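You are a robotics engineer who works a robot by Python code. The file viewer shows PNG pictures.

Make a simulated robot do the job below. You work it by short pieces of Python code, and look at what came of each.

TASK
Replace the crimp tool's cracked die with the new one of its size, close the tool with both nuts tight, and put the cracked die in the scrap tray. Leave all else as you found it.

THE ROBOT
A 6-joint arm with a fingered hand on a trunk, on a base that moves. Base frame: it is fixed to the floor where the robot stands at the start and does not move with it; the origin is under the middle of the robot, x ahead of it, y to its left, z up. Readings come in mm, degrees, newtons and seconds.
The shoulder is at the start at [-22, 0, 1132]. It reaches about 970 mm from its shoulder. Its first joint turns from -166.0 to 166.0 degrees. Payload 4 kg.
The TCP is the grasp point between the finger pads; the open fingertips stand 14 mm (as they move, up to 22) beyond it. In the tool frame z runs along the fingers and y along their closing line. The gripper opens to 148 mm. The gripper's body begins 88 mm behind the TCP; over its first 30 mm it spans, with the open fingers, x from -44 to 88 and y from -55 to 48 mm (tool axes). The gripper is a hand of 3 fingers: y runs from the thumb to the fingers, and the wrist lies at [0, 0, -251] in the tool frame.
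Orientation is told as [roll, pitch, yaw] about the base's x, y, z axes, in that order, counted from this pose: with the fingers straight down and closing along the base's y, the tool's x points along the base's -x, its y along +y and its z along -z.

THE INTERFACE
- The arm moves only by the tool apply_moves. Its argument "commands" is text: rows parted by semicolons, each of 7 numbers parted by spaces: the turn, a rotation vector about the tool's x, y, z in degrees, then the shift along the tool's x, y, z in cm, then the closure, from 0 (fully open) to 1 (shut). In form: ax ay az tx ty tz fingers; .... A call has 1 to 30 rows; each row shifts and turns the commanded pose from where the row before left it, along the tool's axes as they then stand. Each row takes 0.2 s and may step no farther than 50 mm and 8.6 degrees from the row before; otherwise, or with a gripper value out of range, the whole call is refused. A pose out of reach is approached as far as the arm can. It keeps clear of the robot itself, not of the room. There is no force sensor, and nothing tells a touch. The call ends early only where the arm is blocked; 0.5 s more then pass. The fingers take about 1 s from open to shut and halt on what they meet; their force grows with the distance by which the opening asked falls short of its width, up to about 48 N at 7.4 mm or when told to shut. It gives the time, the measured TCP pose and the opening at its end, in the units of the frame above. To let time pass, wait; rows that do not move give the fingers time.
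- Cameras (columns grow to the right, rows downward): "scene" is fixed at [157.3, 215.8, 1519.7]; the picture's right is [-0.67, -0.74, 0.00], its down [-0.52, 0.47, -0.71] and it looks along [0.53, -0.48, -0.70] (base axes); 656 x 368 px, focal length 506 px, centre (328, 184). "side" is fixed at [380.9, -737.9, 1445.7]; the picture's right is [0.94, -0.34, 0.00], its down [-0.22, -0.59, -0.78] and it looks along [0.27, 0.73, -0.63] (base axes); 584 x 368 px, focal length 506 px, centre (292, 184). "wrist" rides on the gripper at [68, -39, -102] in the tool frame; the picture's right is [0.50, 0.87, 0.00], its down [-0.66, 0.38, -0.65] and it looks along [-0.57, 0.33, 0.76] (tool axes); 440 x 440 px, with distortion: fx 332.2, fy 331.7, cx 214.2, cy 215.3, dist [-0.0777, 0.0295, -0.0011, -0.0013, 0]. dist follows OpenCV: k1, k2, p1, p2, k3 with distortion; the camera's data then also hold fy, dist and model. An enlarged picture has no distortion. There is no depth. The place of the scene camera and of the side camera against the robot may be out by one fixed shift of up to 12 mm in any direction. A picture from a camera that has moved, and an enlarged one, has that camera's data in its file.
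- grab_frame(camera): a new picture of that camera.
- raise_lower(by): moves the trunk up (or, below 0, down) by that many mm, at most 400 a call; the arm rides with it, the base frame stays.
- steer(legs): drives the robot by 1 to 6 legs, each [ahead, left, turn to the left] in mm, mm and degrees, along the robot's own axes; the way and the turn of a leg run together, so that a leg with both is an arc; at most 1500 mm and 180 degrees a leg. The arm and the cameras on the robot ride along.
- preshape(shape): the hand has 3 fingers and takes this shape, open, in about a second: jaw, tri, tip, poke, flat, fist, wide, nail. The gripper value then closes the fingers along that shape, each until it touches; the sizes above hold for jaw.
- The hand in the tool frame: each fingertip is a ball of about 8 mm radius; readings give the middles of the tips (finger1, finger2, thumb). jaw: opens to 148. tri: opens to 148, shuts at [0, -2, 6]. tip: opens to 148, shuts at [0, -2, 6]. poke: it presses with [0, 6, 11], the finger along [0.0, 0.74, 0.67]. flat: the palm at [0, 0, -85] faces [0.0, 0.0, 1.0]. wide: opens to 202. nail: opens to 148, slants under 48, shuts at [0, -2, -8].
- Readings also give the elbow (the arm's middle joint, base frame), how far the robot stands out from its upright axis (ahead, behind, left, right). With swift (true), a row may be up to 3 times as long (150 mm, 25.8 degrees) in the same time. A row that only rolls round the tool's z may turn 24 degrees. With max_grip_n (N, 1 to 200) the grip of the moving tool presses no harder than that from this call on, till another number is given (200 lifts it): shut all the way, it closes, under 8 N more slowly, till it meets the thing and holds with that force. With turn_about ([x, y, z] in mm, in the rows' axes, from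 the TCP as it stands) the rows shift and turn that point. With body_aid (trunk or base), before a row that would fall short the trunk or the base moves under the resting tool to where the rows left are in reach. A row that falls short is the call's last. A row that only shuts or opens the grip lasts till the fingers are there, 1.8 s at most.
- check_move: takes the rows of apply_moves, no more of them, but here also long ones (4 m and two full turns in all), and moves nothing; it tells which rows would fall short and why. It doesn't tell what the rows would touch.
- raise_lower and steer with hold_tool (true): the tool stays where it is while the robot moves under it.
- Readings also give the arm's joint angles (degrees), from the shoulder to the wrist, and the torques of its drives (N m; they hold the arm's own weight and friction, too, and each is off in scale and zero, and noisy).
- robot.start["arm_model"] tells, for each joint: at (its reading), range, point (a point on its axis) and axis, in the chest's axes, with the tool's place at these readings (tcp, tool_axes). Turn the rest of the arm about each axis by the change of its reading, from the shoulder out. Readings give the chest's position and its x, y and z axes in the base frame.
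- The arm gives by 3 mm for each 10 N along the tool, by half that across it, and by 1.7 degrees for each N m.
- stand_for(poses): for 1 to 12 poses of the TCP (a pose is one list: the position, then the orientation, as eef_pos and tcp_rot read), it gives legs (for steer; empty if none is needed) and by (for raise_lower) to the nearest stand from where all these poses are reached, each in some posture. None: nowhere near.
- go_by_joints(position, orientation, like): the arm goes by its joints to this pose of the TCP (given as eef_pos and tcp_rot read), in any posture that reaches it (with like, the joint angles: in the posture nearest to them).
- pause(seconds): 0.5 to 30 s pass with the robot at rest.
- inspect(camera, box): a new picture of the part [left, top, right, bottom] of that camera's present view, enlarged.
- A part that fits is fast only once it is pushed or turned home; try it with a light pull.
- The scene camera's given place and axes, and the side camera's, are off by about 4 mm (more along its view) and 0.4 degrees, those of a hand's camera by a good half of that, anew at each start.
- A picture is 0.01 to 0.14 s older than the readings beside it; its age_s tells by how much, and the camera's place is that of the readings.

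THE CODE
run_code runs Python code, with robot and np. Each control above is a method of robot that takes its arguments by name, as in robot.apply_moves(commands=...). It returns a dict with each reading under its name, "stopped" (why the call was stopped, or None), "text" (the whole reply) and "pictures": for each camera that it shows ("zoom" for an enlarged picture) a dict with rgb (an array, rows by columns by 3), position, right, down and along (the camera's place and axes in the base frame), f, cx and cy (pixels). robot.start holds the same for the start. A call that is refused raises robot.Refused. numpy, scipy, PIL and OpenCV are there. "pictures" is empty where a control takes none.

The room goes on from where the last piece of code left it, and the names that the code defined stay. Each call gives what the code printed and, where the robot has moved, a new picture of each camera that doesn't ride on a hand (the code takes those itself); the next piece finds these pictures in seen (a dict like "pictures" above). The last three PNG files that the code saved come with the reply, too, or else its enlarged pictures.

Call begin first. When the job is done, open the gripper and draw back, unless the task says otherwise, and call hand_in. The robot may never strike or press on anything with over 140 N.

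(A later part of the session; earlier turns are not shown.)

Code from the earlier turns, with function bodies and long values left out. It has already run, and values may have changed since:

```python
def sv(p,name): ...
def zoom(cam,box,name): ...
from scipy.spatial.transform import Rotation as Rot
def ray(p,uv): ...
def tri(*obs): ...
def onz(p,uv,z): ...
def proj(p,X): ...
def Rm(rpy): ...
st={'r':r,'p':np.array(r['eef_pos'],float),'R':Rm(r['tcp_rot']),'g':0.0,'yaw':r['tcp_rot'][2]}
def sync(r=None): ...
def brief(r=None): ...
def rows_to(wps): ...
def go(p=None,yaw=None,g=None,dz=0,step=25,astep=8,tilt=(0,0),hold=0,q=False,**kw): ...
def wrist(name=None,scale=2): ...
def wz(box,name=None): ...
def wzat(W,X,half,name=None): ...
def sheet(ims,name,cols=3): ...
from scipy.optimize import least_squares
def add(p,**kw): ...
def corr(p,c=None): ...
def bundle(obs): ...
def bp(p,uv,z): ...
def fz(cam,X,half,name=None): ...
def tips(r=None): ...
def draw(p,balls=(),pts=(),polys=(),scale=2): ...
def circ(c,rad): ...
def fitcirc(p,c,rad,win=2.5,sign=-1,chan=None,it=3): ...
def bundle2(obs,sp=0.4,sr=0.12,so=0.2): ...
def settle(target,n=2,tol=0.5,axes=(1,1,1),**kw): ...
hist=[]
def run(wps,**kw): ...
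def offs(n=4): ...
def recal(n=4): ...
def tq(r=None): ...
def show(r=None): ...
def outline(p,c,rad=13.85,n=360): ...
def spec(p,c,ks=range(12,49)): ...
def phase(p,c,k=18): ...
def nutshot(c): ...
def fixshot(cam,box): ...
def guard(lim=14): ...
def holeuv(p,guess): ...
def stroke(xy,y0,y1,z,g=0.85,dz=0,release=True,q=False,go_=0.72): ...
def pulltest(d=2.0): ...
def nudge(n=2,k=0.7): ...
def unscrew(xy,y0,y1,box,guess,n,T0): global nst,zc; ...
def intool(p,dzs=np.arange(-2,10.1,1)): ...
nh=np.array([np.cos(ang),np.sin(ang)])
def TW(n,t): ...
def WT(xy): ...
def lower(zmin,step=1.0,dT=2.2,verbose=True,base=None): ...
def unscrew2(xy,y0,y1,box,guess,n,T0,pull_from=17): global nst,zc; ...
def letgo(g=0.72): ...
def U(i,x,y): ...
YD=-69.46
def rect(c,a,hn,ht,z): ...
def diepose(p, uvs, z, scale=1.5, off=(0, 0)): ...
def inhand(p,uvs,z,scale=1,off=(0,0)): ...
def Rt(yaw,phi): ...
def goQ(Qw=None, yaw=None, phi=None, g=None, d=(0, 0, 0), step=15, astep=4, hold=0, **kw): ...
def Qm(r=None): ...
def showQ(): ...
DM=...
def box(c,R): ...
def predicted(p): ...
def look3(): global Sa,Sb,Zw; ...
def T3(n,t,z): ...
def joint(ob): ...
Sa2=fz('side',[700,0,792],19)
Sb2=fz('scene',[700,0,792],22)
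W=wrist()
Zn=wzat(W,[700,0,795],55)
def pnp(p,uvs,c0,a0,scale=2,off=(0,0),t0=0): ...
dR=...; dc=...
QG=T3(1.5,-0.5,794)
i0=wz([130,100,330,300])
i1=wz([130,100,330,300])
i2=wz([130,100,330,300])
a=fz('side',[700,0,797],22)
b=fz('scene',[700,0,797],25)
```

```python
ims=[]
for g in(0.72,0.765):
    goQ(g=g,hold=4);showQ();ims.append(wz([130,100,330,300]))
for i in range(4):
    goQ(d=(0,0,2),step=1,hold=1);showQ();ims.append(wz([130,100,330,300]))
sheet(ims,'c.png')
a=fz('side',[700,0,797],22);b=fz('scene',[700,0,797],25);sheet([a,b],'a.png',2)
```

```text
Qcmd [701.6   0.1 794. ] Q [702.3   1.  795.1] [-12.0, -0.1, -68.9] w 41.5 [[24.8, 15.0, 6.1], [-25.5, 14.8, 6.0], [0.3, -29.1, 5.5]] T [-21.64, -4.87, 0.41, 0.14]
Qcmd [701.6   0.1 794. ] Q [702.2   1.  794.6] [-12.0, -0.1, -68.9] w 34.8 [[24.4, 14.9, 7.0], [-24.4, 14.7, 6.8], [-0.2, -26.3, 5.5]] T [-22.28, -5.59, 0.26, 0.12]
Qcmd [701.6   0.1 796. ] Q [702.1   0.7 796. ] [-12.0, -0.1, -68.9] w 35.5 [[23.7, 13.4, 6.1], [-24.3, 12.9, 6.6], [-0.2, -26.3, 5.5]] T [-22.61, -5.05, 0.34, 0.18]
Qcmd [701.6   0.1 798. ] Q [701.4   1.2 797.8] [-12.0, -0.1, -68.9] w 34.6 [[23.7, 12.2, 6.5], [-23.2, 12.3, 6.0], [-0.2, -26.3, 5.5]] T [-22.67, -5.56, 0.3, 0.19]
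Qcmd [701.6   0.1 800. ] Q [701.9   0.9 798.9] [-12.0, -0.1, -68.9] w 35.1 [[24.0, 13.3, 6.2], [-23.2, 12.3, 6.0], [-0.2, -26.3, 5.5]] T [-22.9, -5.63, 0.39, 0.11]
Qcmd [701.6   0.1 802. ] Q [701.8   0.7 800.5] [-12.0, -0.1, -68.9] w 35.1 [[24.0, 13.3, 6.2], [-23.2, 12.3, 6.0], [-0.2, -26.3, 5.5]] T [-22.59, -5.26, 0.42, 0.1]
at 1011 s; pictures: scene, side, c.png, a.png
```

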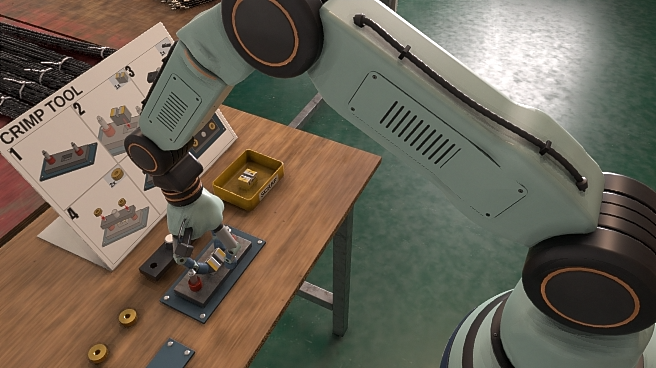

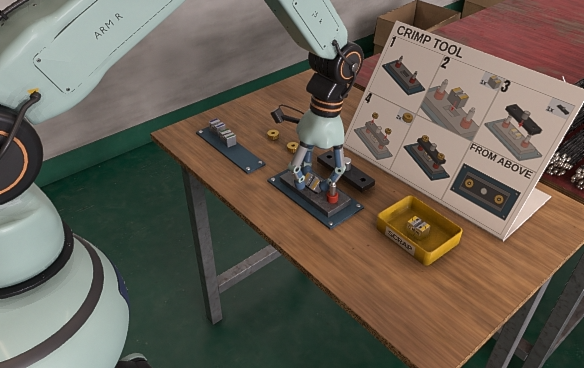

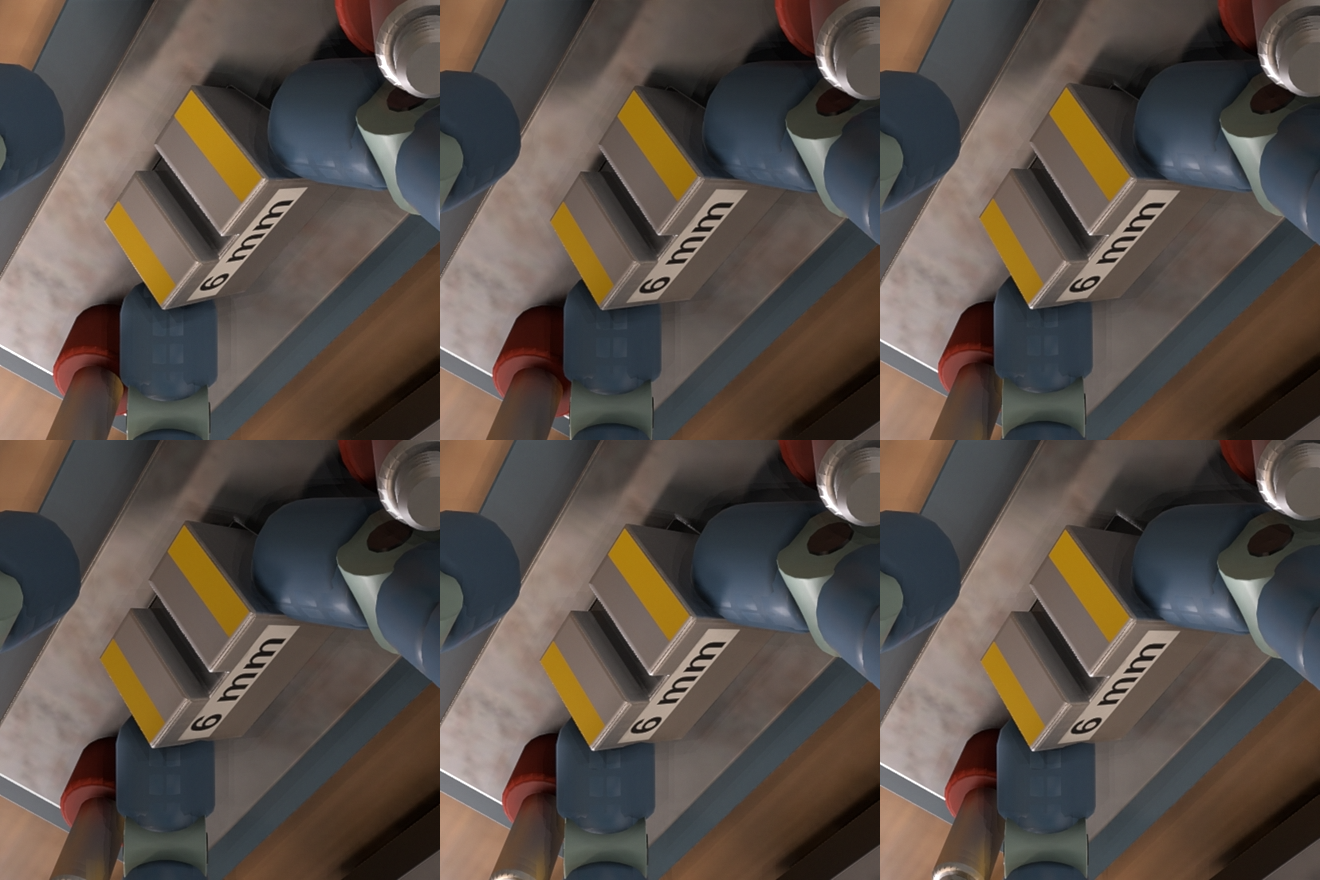

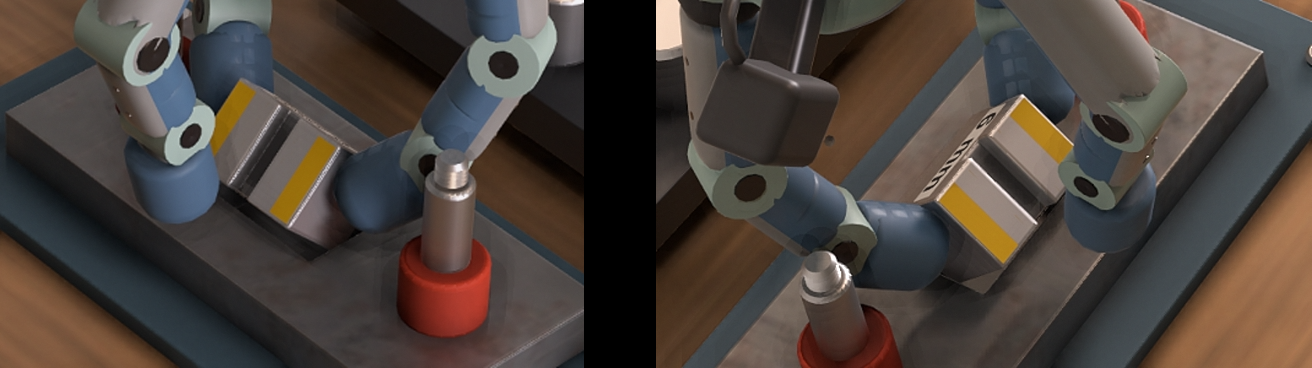

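```python
goQ(d=(0,0,12),step=2,hold=1);showQ()
goQ(phi=28,astep=2,hold=1);showQ();i0=wz([130,100,330,300])
goQ(d=(0,0,36),step=3,hold=1)
PS=TW(-80,-150)
goQ(T3(-60,0,850),step=4);goQ([*PS,850],step=4,hold=1);showQ()
goQ([*PS,805],step=3,hold=1);goQ(phi=46,astep=2,hold=1);showQ();i1=wz([130,100,330,300])
sheet([draw(i0,scale=1.5),draw(i1,scale=1.5)],'c.png',2)
a=fz('side',[*PS,800],36);b=fz('scene',[*PS,800],40);sheet([a,b],'a.png',2)
```

```text
Qcmd [701.6   0.1 814. ] Q [703.   -0.4 813.6] [-12.0, -0.1, -68.9] w 34.6 [[24.0, 13.3, 6.2], [-23.2, 12.3, 6.0], [-0.2, -26.3, 5.5]] T [-22.79, -4.94, 0.38, 0.15]
Qcmd [701.6   0.1 814. ] Q [701.6   1.  814.6] [-28.0, 0.1, -68.9] w 34.5 [[24.0, 13.3, 6.2], [-23.2, 12.3, 6.0], [-0.2, -26.3, 5.5]] T [-24.46, -6.26, 0.75, 0.1]
Qcmd [ 677.7 -168.5  850. ] Q [ 677.5 -168.2  847.4] [-28.0, 0.1, -68.9] w 34.7 [[22.8, 12.0, 5.5], [-22.6, 12.8, 5.7], [-0.2, -26.3, 5.5]] T [-21.81, -4.89, 0.71, 0.17]
Qcmd [ 677.7 -168.5  805. ] Q [ 677.7 -166.8  801.2] [-45.9, -0.2, -69.0] w 34.4 [[22.8, 12.0, 5.5], [-22.4, 13.2, 5.9], [-0.2, -26.3, 5.5]] T [-24.57, -5.57, 1.14, 0.08]
at 1036 s; pictures: scene, side, c.png, a.png
```

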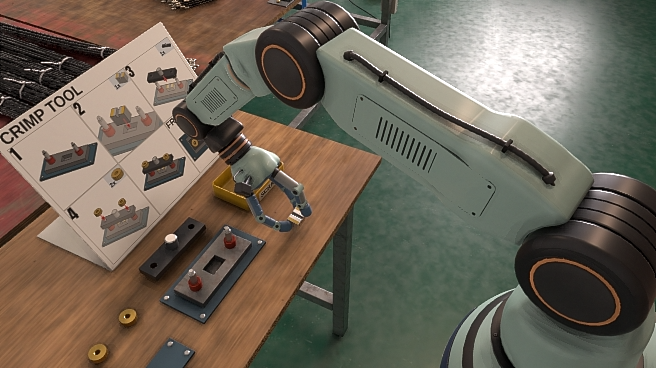

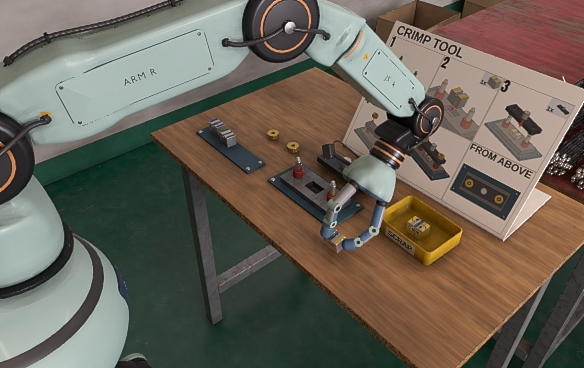

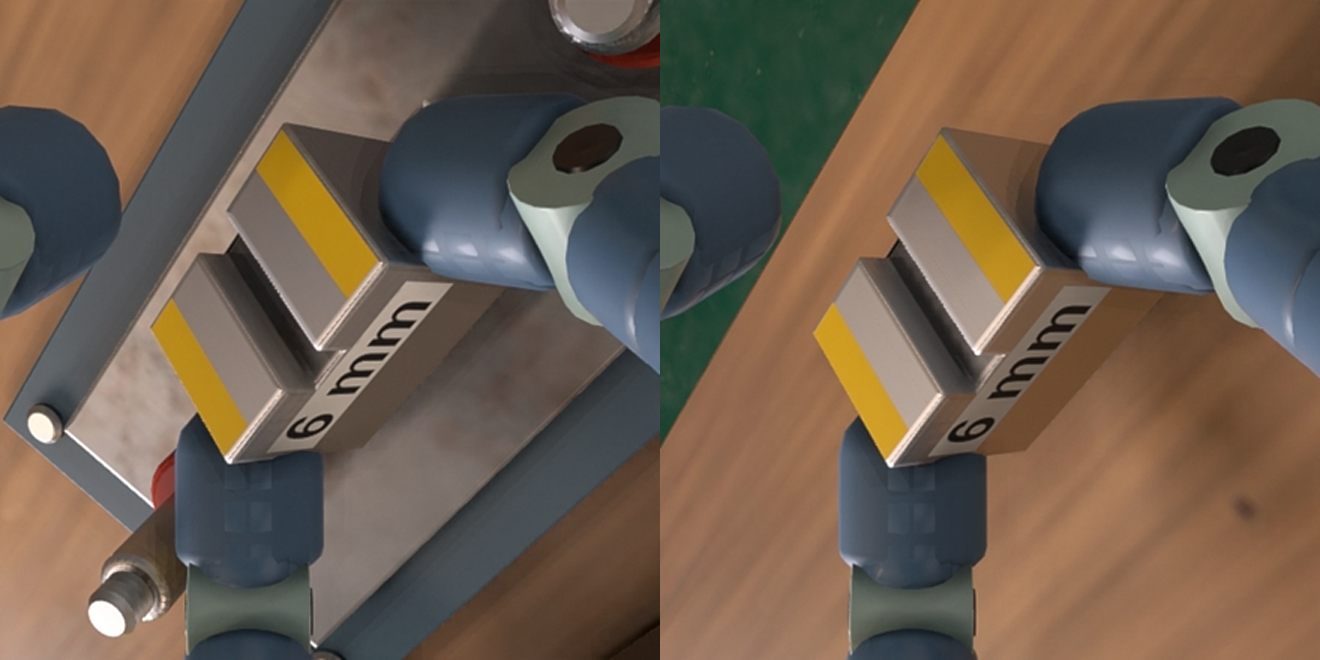

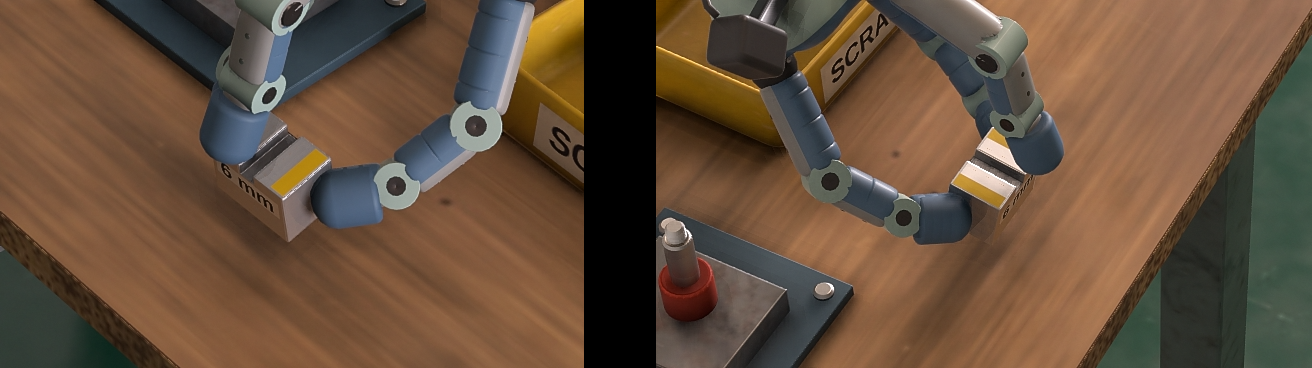

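```python
goQ(phi=50,astep=2,hold=1);recal(2)
goQ([*PS,787],yaw=YD+0.5,step=2,hold=1);showQ();T0=tq()[1];ims=[]
for i in range(12):
    goQ(d=(0,0,-1),hold=1);showQ();ims.append(wz([130,100,330,300]))
    if tq()[1]>T0+2.6: break
sheet(ims[-6:],'c.png')
a=fz('side',[*PS,785],30);b=fz('scene',[*PS,785],34);sheet([a,b],'a.png',2)
```

```text
recal [-0.481  2.581 -2.913] [-0.022 -0.223 -0.09 ]
Qcmd [ 677.7 -168.5  787. ] Q [ 675.6 -168.4  786.7] [-50.2, 0.2, -69.0] w 34.4 [[22.8, 12.0, 5.5], [-22.4, 13.2, 5.9], [-0.2, -26.3, 5.5]] T [-25.2, -5.41, 1.11, 0.19]
Qcmd [ 677.7 -168.5  786. ] Q [ 675.6 -168.5  786.8] [-50.2, 0.2, -69.0] w 34.4 [[22.8, 12.0, 5.5], [-23.5, 13.2, 6.4], [-0.2, -26.3, 5.5]] T [-25.66, -5.42, 1.24, 0.14]
Qcmd [ 677.7 -168.5  785. ] Q [ 677.  -166.7  785.1] [-50.2, 0.2, -69.0] w 34.4 [[22.3, 12.5, 6.8], [-23.5, 13.2, 6.4], [-0.2, -26.3, 5.5]] T [-25.32, -5.69, 1.11, 0.09]
Qcmd [ 677.7 -168.5  784. ] Q [ 676.  -167.9  786.4] [-50.2, 0.2, -69.0] w 34.4 [[22.3, 12.5, 6.8], [-23.5, 13.2, 6.4], [-0.2, -26.3, 5.5]] T [-24.25, -5.86, 1.18, 0.14]
Qcmd [ 677.7 -168.5  783. ] Q [ 676.  -168.   785.9] [-50.2, 0.2, -69.0] w 34.4 [[22.3, 12.5, 6.8], [-23.5, 13.2, 6.4], [-0.2, -26.3, 5.5]] T [-24.45, -5.69, 1.23, 0.16]
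Qcmd [ 677.7 -168.5  782. ] Q [ 677.1 -168.7  783.1] [-50.2, 0.2, -69.0] w 34.4 [[22.3, 12.5, 6.8], [-23.5, 13.2, 6.4], [-0.2, -26.3, 5.5]] T [-24.95, -5.17, 1.2, 0.13]
Qcmd [ 677.7 -168.5  781. ] Q [ 676.9 -168.5  781.1] [-50.2, 0.2, -69.0] w 34.4 [[22.3, 12.5, 6.8], [-23.5, 13.2, 6.4], [-0.2, -26.3, 5.5]] T [-24.92, -5.71, 1.13, 0.08]
Qcmd [ 677.7 -168.5  780. ] Q [ 677.6 -167.9  780.1] [-50.2, 0.2, -69.0] w 34.4 [[22.3, 12.5, 6.8], [-23.5, 13.2, 6.4], [-0.2, -26.3, 5.5]] T [-25.43, -5.3, 1.1, 0.18]
Qcmd [ 677.7 -168.5  779. ] Q [ 677.5 -168.   779.7] [-50.2, 0.2, -69.0] w 34.4 [[22.6, 13.4, 5.7], [-23.5, 13.2, 6.4], [-0.2, -26.3, 5.5]] T [-25.13, -5.81, 1.17, 0.14]
Qcmd [ 677.7 -168.5  778. ] Q [ 676.9 -170.   778.6] [-50.2, 0.2, -69.0] w 34.4 [[22.6, 13.4, 5.7], [-23.5, 13.2, 6.4], [-0.2, -26.3, 5.5]] T [-25.25, -5.41, 1.05, 0.17]
Qcmd [ 677.7 -168.5  777. ] Q [ 678.  -168.5  777.1] [-50.2, 0.2, -69.0] w 34.4 [[22.6, 13.4, 5.7], [-23.5, 13.2, 6.4], [-0.2, -26.3, 5.5]] T [-25.06, -4.95, 1.03, 0.06]
Qcmd [ 677.7 -168.5  776. ] Q [ 677.9 -168.6  776.6] [-50.2, 0.2, -69.0] w 34.4 [[22.6, 13.4, 5.7], [-22.7, 13.3, 6.4], [-0.2, -26.3, 5.5]] T [-24.27, -5.86, 1.07, 0.2]
Qcmd [ 677.7 -168.5  775. ] Q [ 678.3 -169.1  776.1] [-50.2, 0.2, -69.0] w 34.4 [[22.6, 13.4, 5.7], [-22.7, 13.3, 6.4], [-0.2, -26.3, 5.5]] T [-24.69, -5.3, 1.09, 0.11]
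at 1046 s; pictures: scene, side, c.png, a.png
```

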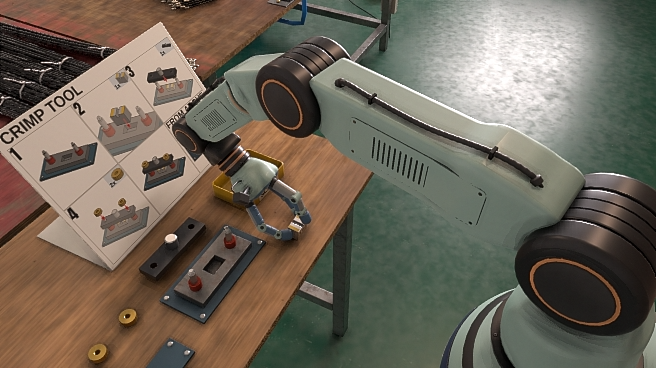

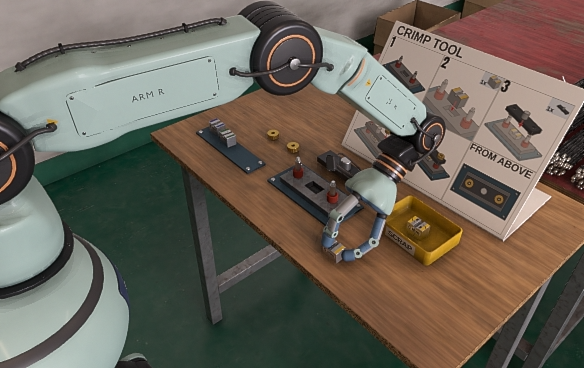

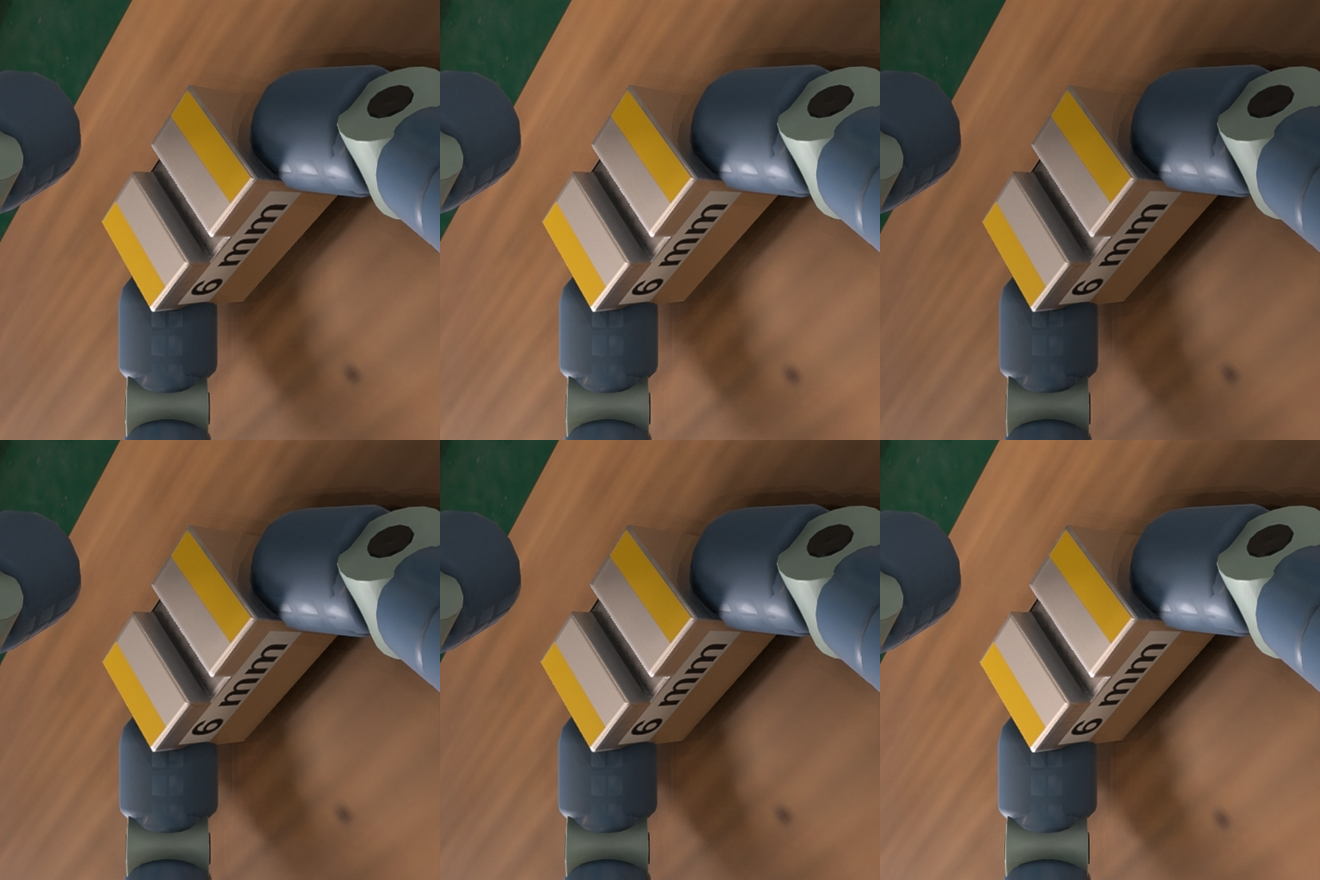

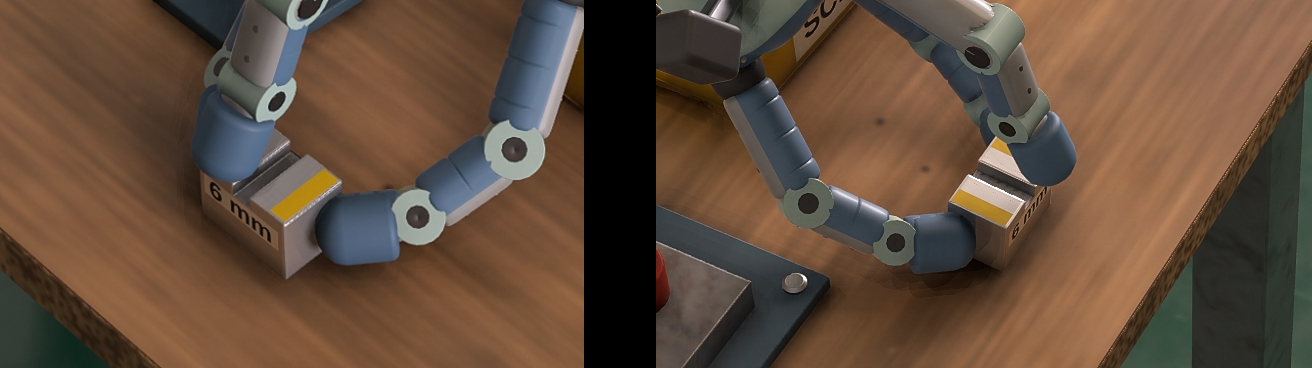

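```python
ims=[]
for i in range(2):
    goQ(d=(0,0,-1),hold=1);showQ();ims.append(wz([130,100,330,300]))
    if tq()[1]>-24.0: break
for g in(0.73,0.69,0.65):
    goQ(g=g,hold=4);showQ();ims.append(wz([130,100,330,300]))
sheet(ims[-6:],'c.png')
a=fz('side',[*PS,785],30);b=fz('scene',[*PS,785],34);sheet([a,b],'a.png',2)
```

```text
Qcmd [ 677.7 -168.5  774. ] Q [ 676.5 -169.2  776.2] [-50.2, 0.2, -69.0] w 34.5 [[22.6, 13.4, 5.7], [-22.7, 13.3, 6.4], [-0.2, -26.3, 5.5]] T [-24.03, -5.09, 0.75, 0.12]
Qcmd [ 677.7 -168.5  773. ] Q [ 678.8 -167.9  775. ] [-50.2, 0.2, -69.0] w 34.5 [[22.6, 13.4, 5.7], [-22.7, 13.3, 6.4], [-0.2, -26.3, 5.5]] T [-22.91, -4.9, 0.69, 0.1]
Qcmd [ 677.7 -168.5  773. ] Q [ 678.4 -167.9  774.7] [-50.3, 0.2, -69.0] w 38.6 [[22.9, 14.5, 5.6], [-22.8, 13.0, 5.2], [0.1, -28.4, 5.9]] T [-23.41, -4.82, 0.51, 0.14]
Qcmd [ 677.7 -168.5  773. ] Q [ 676.3 -169.1  774.4] [-50.3, 0.2, -69.1] w 43.7 [[23.1, 14.1, 5.2], [-22.9, 15.4, 4.7], [0.2, -30.6, 6.5]] T [-23.37, -5.59, -0.17, 0.14]
Qcmd [ 677.7 -168.5  773. ] Q [ 676.9 -167.2  776. ] [-50.2, 0.2, -69.0] w 49.0 [[25.5, 19.9, 4.8], [-25.2, 19.9, 5.7], [-0.3, -33.1, 6.8]] T [-23.77, -5.49, 0.72, 0.11]
at 1053 s; pictures: scene, side, c.png, a.png
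```

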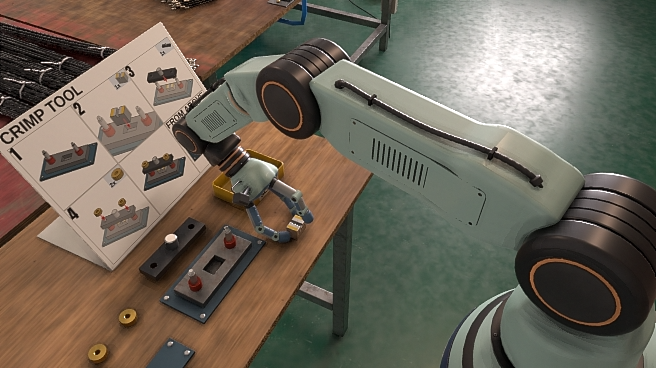

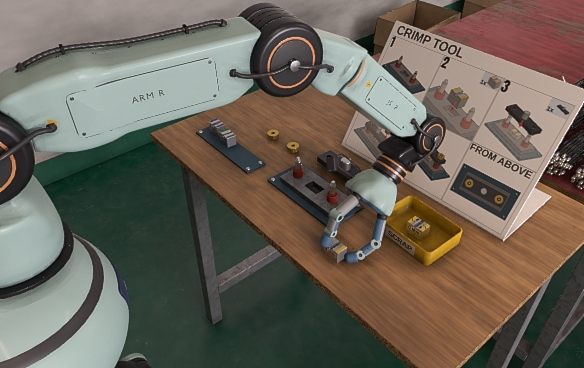

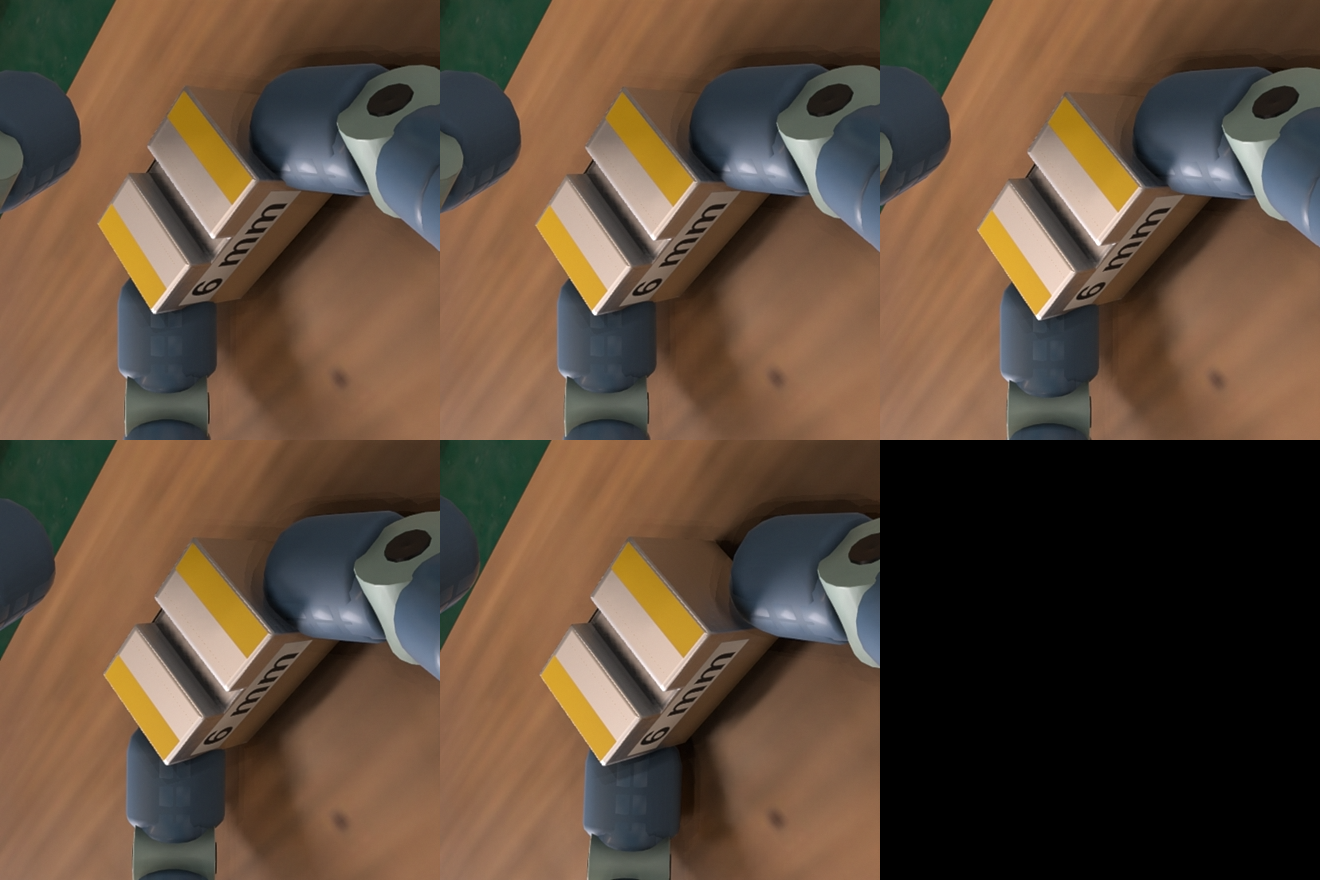

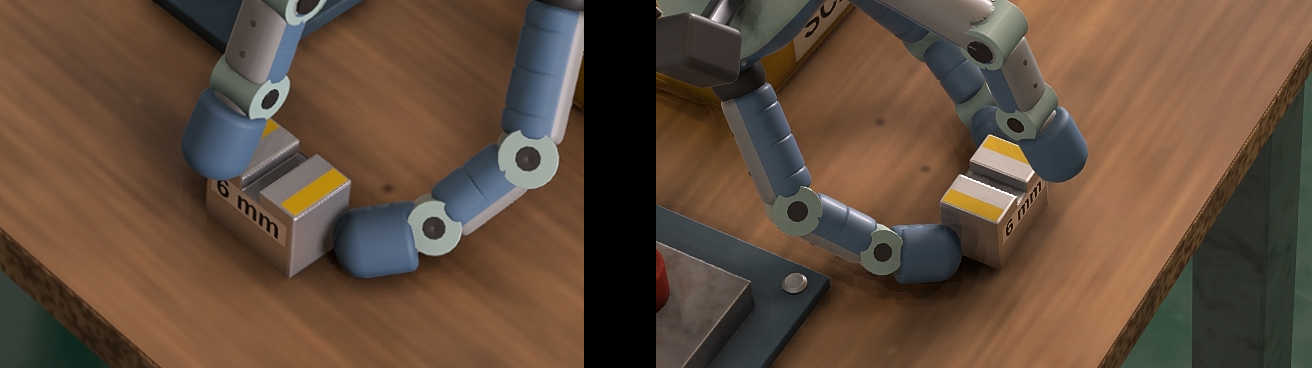

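```python
goQ(d=(0,0,2),hold=2);showQ();i0=wz([130,100,330,300])
goQ(d=(0,0,3),g=0.6,hold=4,step=1.5);showQ();i1=wz([130,100,330,300])
f=np.array(st['r']['fingertips'])
if min(abs(f[0,0]),abs(f[1,0]))>30:
    goQ(d=(0,0,25),step=4);goQ(d=(0,0,25),phi=15,astep=4,hold=1);showQ()
W=wrist();Zq=wzat(W,[*PS,778],60)
sheet([i0,i1],'c.png',2);sheet([draw(Zq)],'b.png',1)
a=fz('side',[*PS,785],30);b=fz('scene',[*PS,785],34);sheet([a,b],'a.png',2)
```

```text
Qcmd [ 677.7 -168.5  775. ] Q [ 678.  -166.9  775.9] [-50.2, 0.2, -69.0] w 51.2 [[29.2, 17.6, 6.4], [-28.3, 17.0, 6.6], [-0.3, -33.1, 6.8]] T [-23.36, -5.97, 0.79, 0.12]
Qcmd [ 677.7 -168.5  778. ] Q [ 677.4 -168.3  778.8] [-50.2, 0.2, -69.0] w 59.6 [[32.7, 19.1, 5.9], [-32.3, 18.7, 5.6], [0.6, -37.6, 5.9]] T [-24.16, -5.69, 0.89, 0.09]
Qcmd [ 677.7 -168.5  828. ] Q [ 678.3 -168.7  829.1] [-15.1, 0.3, -68.7] w 59.6 [[32.7, 19.1, 5.9], [-32.3, 18.7, 5.6], [-0.1, -36.6, 6.0]] T [-20.02, -4.53, 0.37, 0.12]
at 1059 s; pictures: scene, side, c.png, b.png, a.png
```

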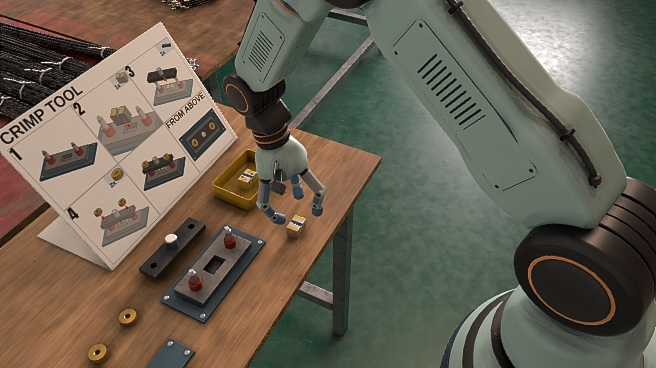

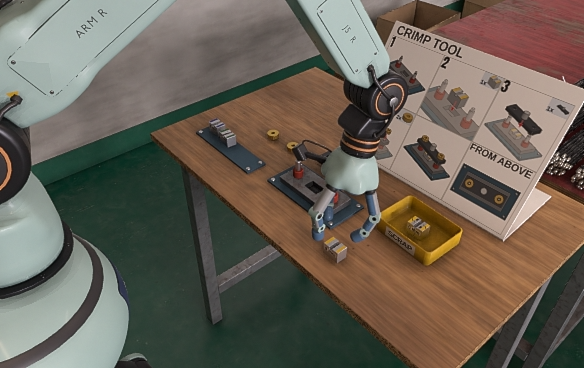

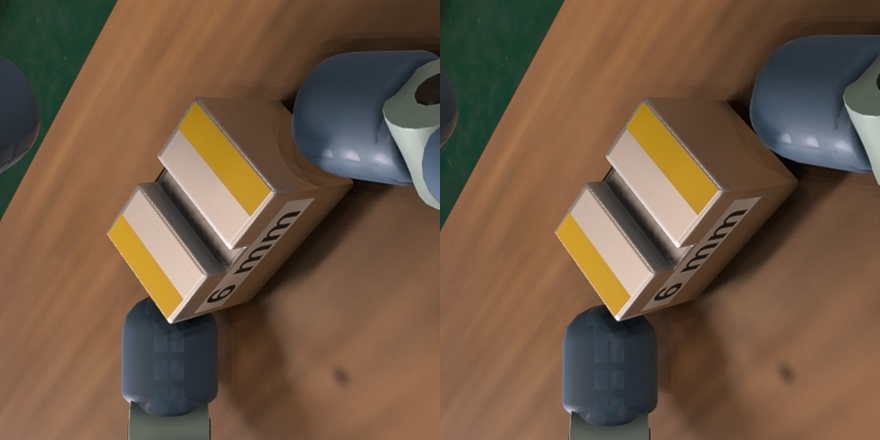

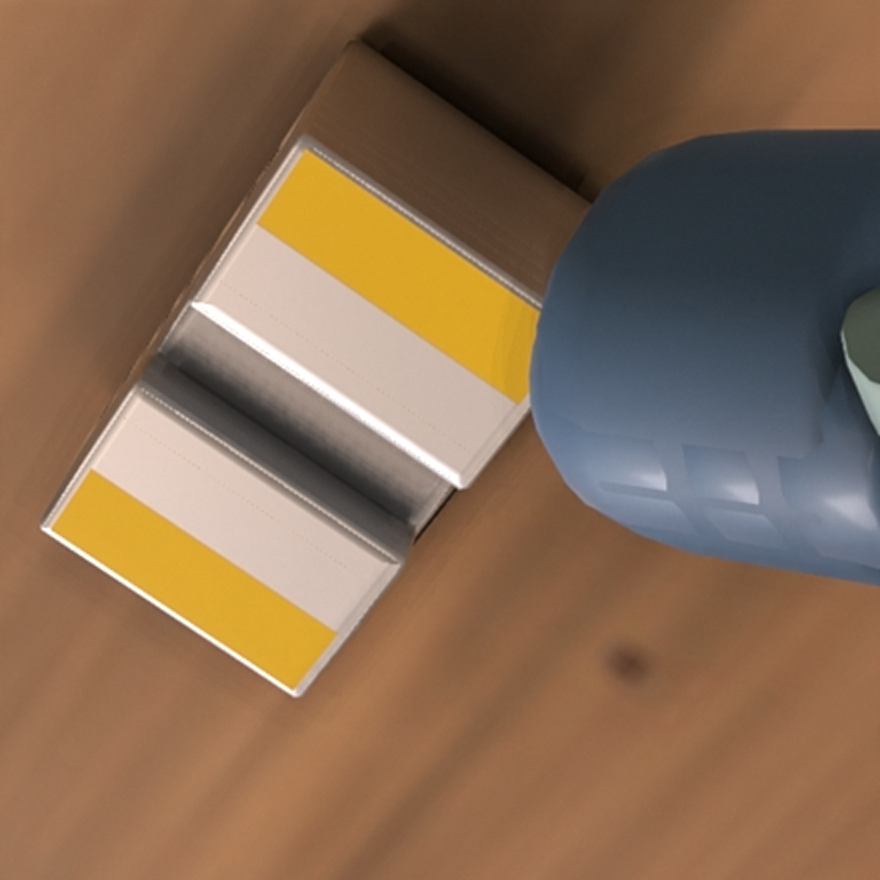

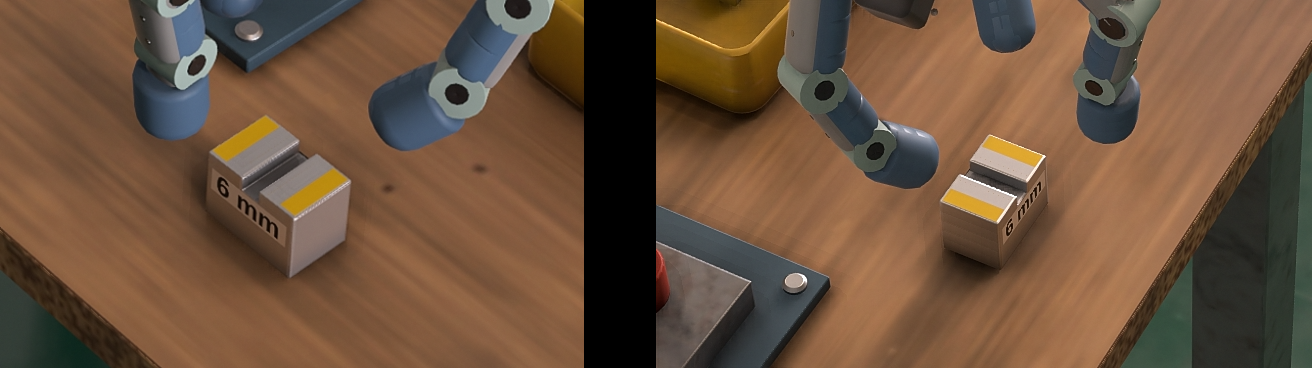

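```python
goQ([*(PS-10*nh),840],phi=0,g=0.35,hold=3,yaw=YD);W=wrist();Zq1=wzat(W,[*PS,776],60)
goQ([*(PS-10*nh),840],yaw=YD-110,hold=2,astep=8);W=wrist();Zq2=wzat(W,[*PS,776],60)
sheet([draw(Zq1)],'a.png',1);sheet([draw(Zq2)],'b.png',1)
```

```text
at 1064 s; pictures: scene, side, a.png, b.png
```

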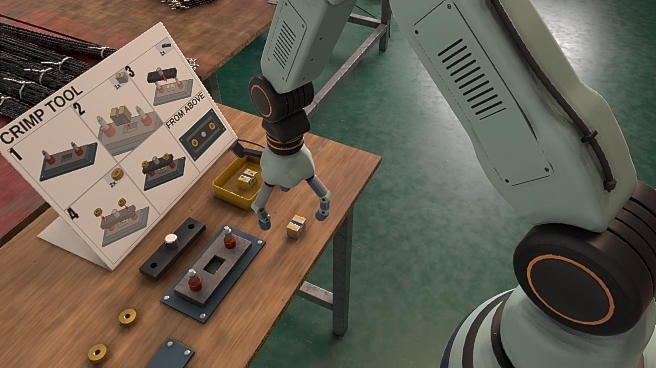

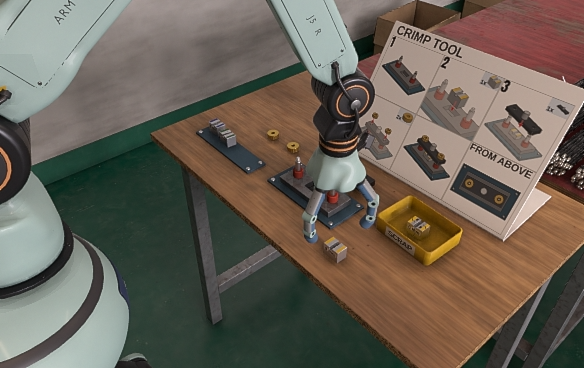

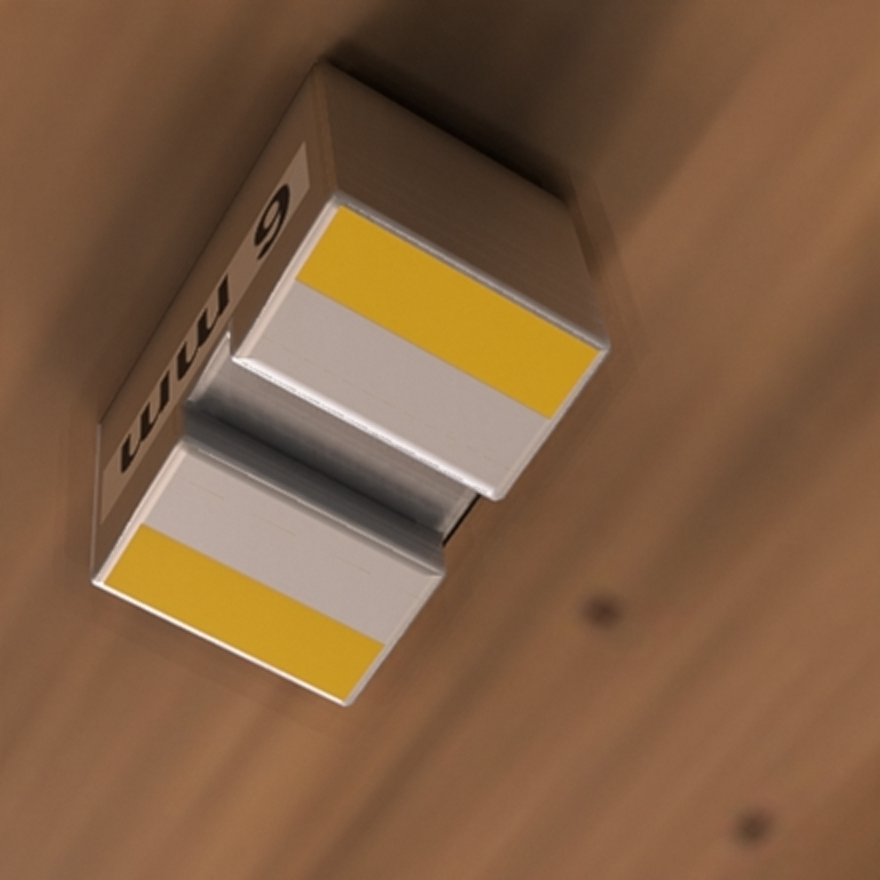

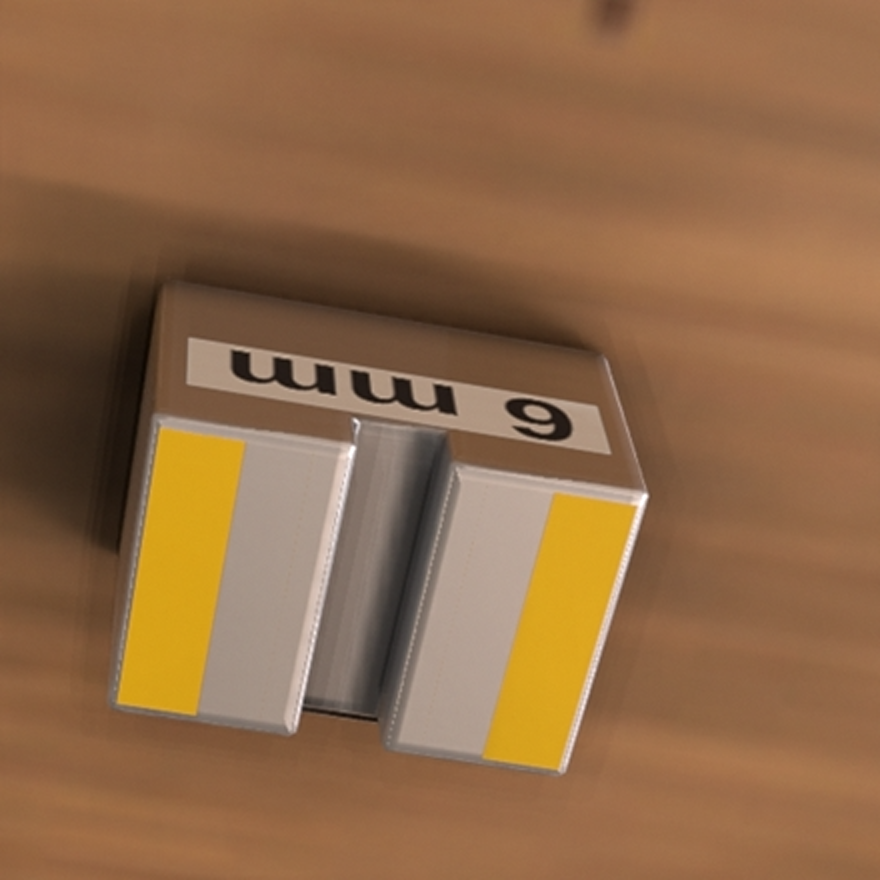

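```python
u1=[(91,581),(337,192),(610,349),(347,707)];u2=[(564,776),(108,708),(155,415),(650,493)]
X=[tri((corr(Zq1),(np.array(a)+.5)/2-.5),(corr(Zq2),(np.array(b)+.5)/2-.5)) for a,b in zip(u1,u2)];print(X)
zt_=np.mean([x[0][2] for x in X])
c1,a1=diepose(Zq1,u1,zt_,scale=2);c2,a2=diepose(Zq2,u2,zt_,scale=2);print(c1,a1,c2,a2)
NDc=(c1+c2)/2;NDa=(a1+a2)/2
na=np.radians(NDa);nd=np.array([np.cos(na),np.sin(na),0]);YN=NDa-90
QG=np.array([*NDc[:2],min(zt_,787.5)-6])-1.5*nd
goQ(QG+[0,0,55],yaw=YN,astep=8);goQ(QG+[0,0,45],phi=15,g=0.64,hold=3);hist.clear()
for dz in(38,32,27,23): goQ(QG+[0,0,dz],hold=1)
recal(4)
goQ(QG+[0,0,10],yaw=YN,step=4);goQ(QG,step=3,hold=1);showQ()
i0=wz([120,120,340,340]);ims=[draw(i0,polys=[rect(NDc,NDa,12,18,NDc[2])],scale=1)]
for g in(0.70,0.73,0.765):
    goQ(g=g,hold=4);showQ();ims.append(wz([120,120,340,340]))
for i in range(2):
    goQ(d=(0,0,4),step=1.5,hold=1);showQ();ims.append(wz([120,120,340,340]))
sheet(ims,'b.png',3)
Zh=wz([150,100,310,260]);sheet([draw(Zh)],'c.png',1)
a=fz('side',[*NDc[:2],790],24);b=fz('scene',[*NDc[:2],790],28);sheet([a,b],'a.png',2)
```

```text
[(array([ 666.526, -190.384,  788.274]), [0.75, 0.75]), (array([ 653.917, -156.989,  788.779]), [0.62, 0.62]), (array([ 675.667, -148.883,  788.604]), [0.58, 0.58]), (array([ 688.49 , -182.173,  788.115]), [0.69, 0.69])]
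size 35.29282333150141 23.24825975946484
size 35.74775052934561 23.4714651237932
[ 671.021 -168.895  788.443] 20.541481724272057 [ 671.081 -170.279  788.443] 20.91819382345168
recal [0.115 0.042 1.817] [ 0.116  0.258 -0.004]
Qcmd [ 669.6 -170.1  781.5] Q [ 669.4 -169.3  780.4] [-15.1, -0.3, -69.2] w 51.1 [[30.2, 17.4, 6.2], [-29.8, 16.6, 5.5], [-0.2, -34.7, 5.6]] T [-19.47, -4.06, 0.48, 0.09]
Qcmd [ 669.6 -170.1  781.5] Q [ 669.4 -169.7  779.9] [-15.1, -0.3, -69.3] w 45.1 [[25.9, 16.3, 6.1], [-26.7, 15.5, 6.3], [-0.1, -30.6, 5.8]] T [-20.65, -4.73, 0.31, 0.25]
Qcmd [ 669.6 -170.1  781.5] Q [ 670.1 -169.8  780.4] [-15.1, -0.3, -69.3] w 41.6 [[24.8, 16.3, 5.7], [-25.2, 15.4, 7.2], [-0.6, -28.0, 6.2]] T [-20.04, -4.61, 0.48, 0.11]
Qcmd [ 669.6 -170.1  781.5] Q [ 670.1 -169.6  780.6] [-15.0, -0.3, -69.3] w 35.5 [[24.6, 14.7, 6.2], [-24.0, 15.0, 7.5], [-0.2, -25.4, 6.3]] T [-19.98, -4.27, 0.33, 0.15]
Qcmd [ 669.6 -170.1  785.5] Q [ 669.  -169.3  784.7] [-15.1, -0.3, -69.3] w 35.5 [[24.1, 12.1, 5.4], [-23.3, 13.4, 5.8], [-0.2, -25.4, 6.3]] T [-20.85, -4.66, 0.44, 0.11]
Qcmd [ 669.6 -170.1  789.5] Q [ 670.4 -169.9  788.5] [-15.1, -0.3, -69.3] w 35.5 [[24.1, 12.1, 5.4], [-23.3, 13.4, 5.8], [-0.2, -25.4, 6.3]] T [-20.58, -4.17, 0.45, 0.19]
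at 1080 s; pictures: scene, side, b.png, c.png, a.png
```

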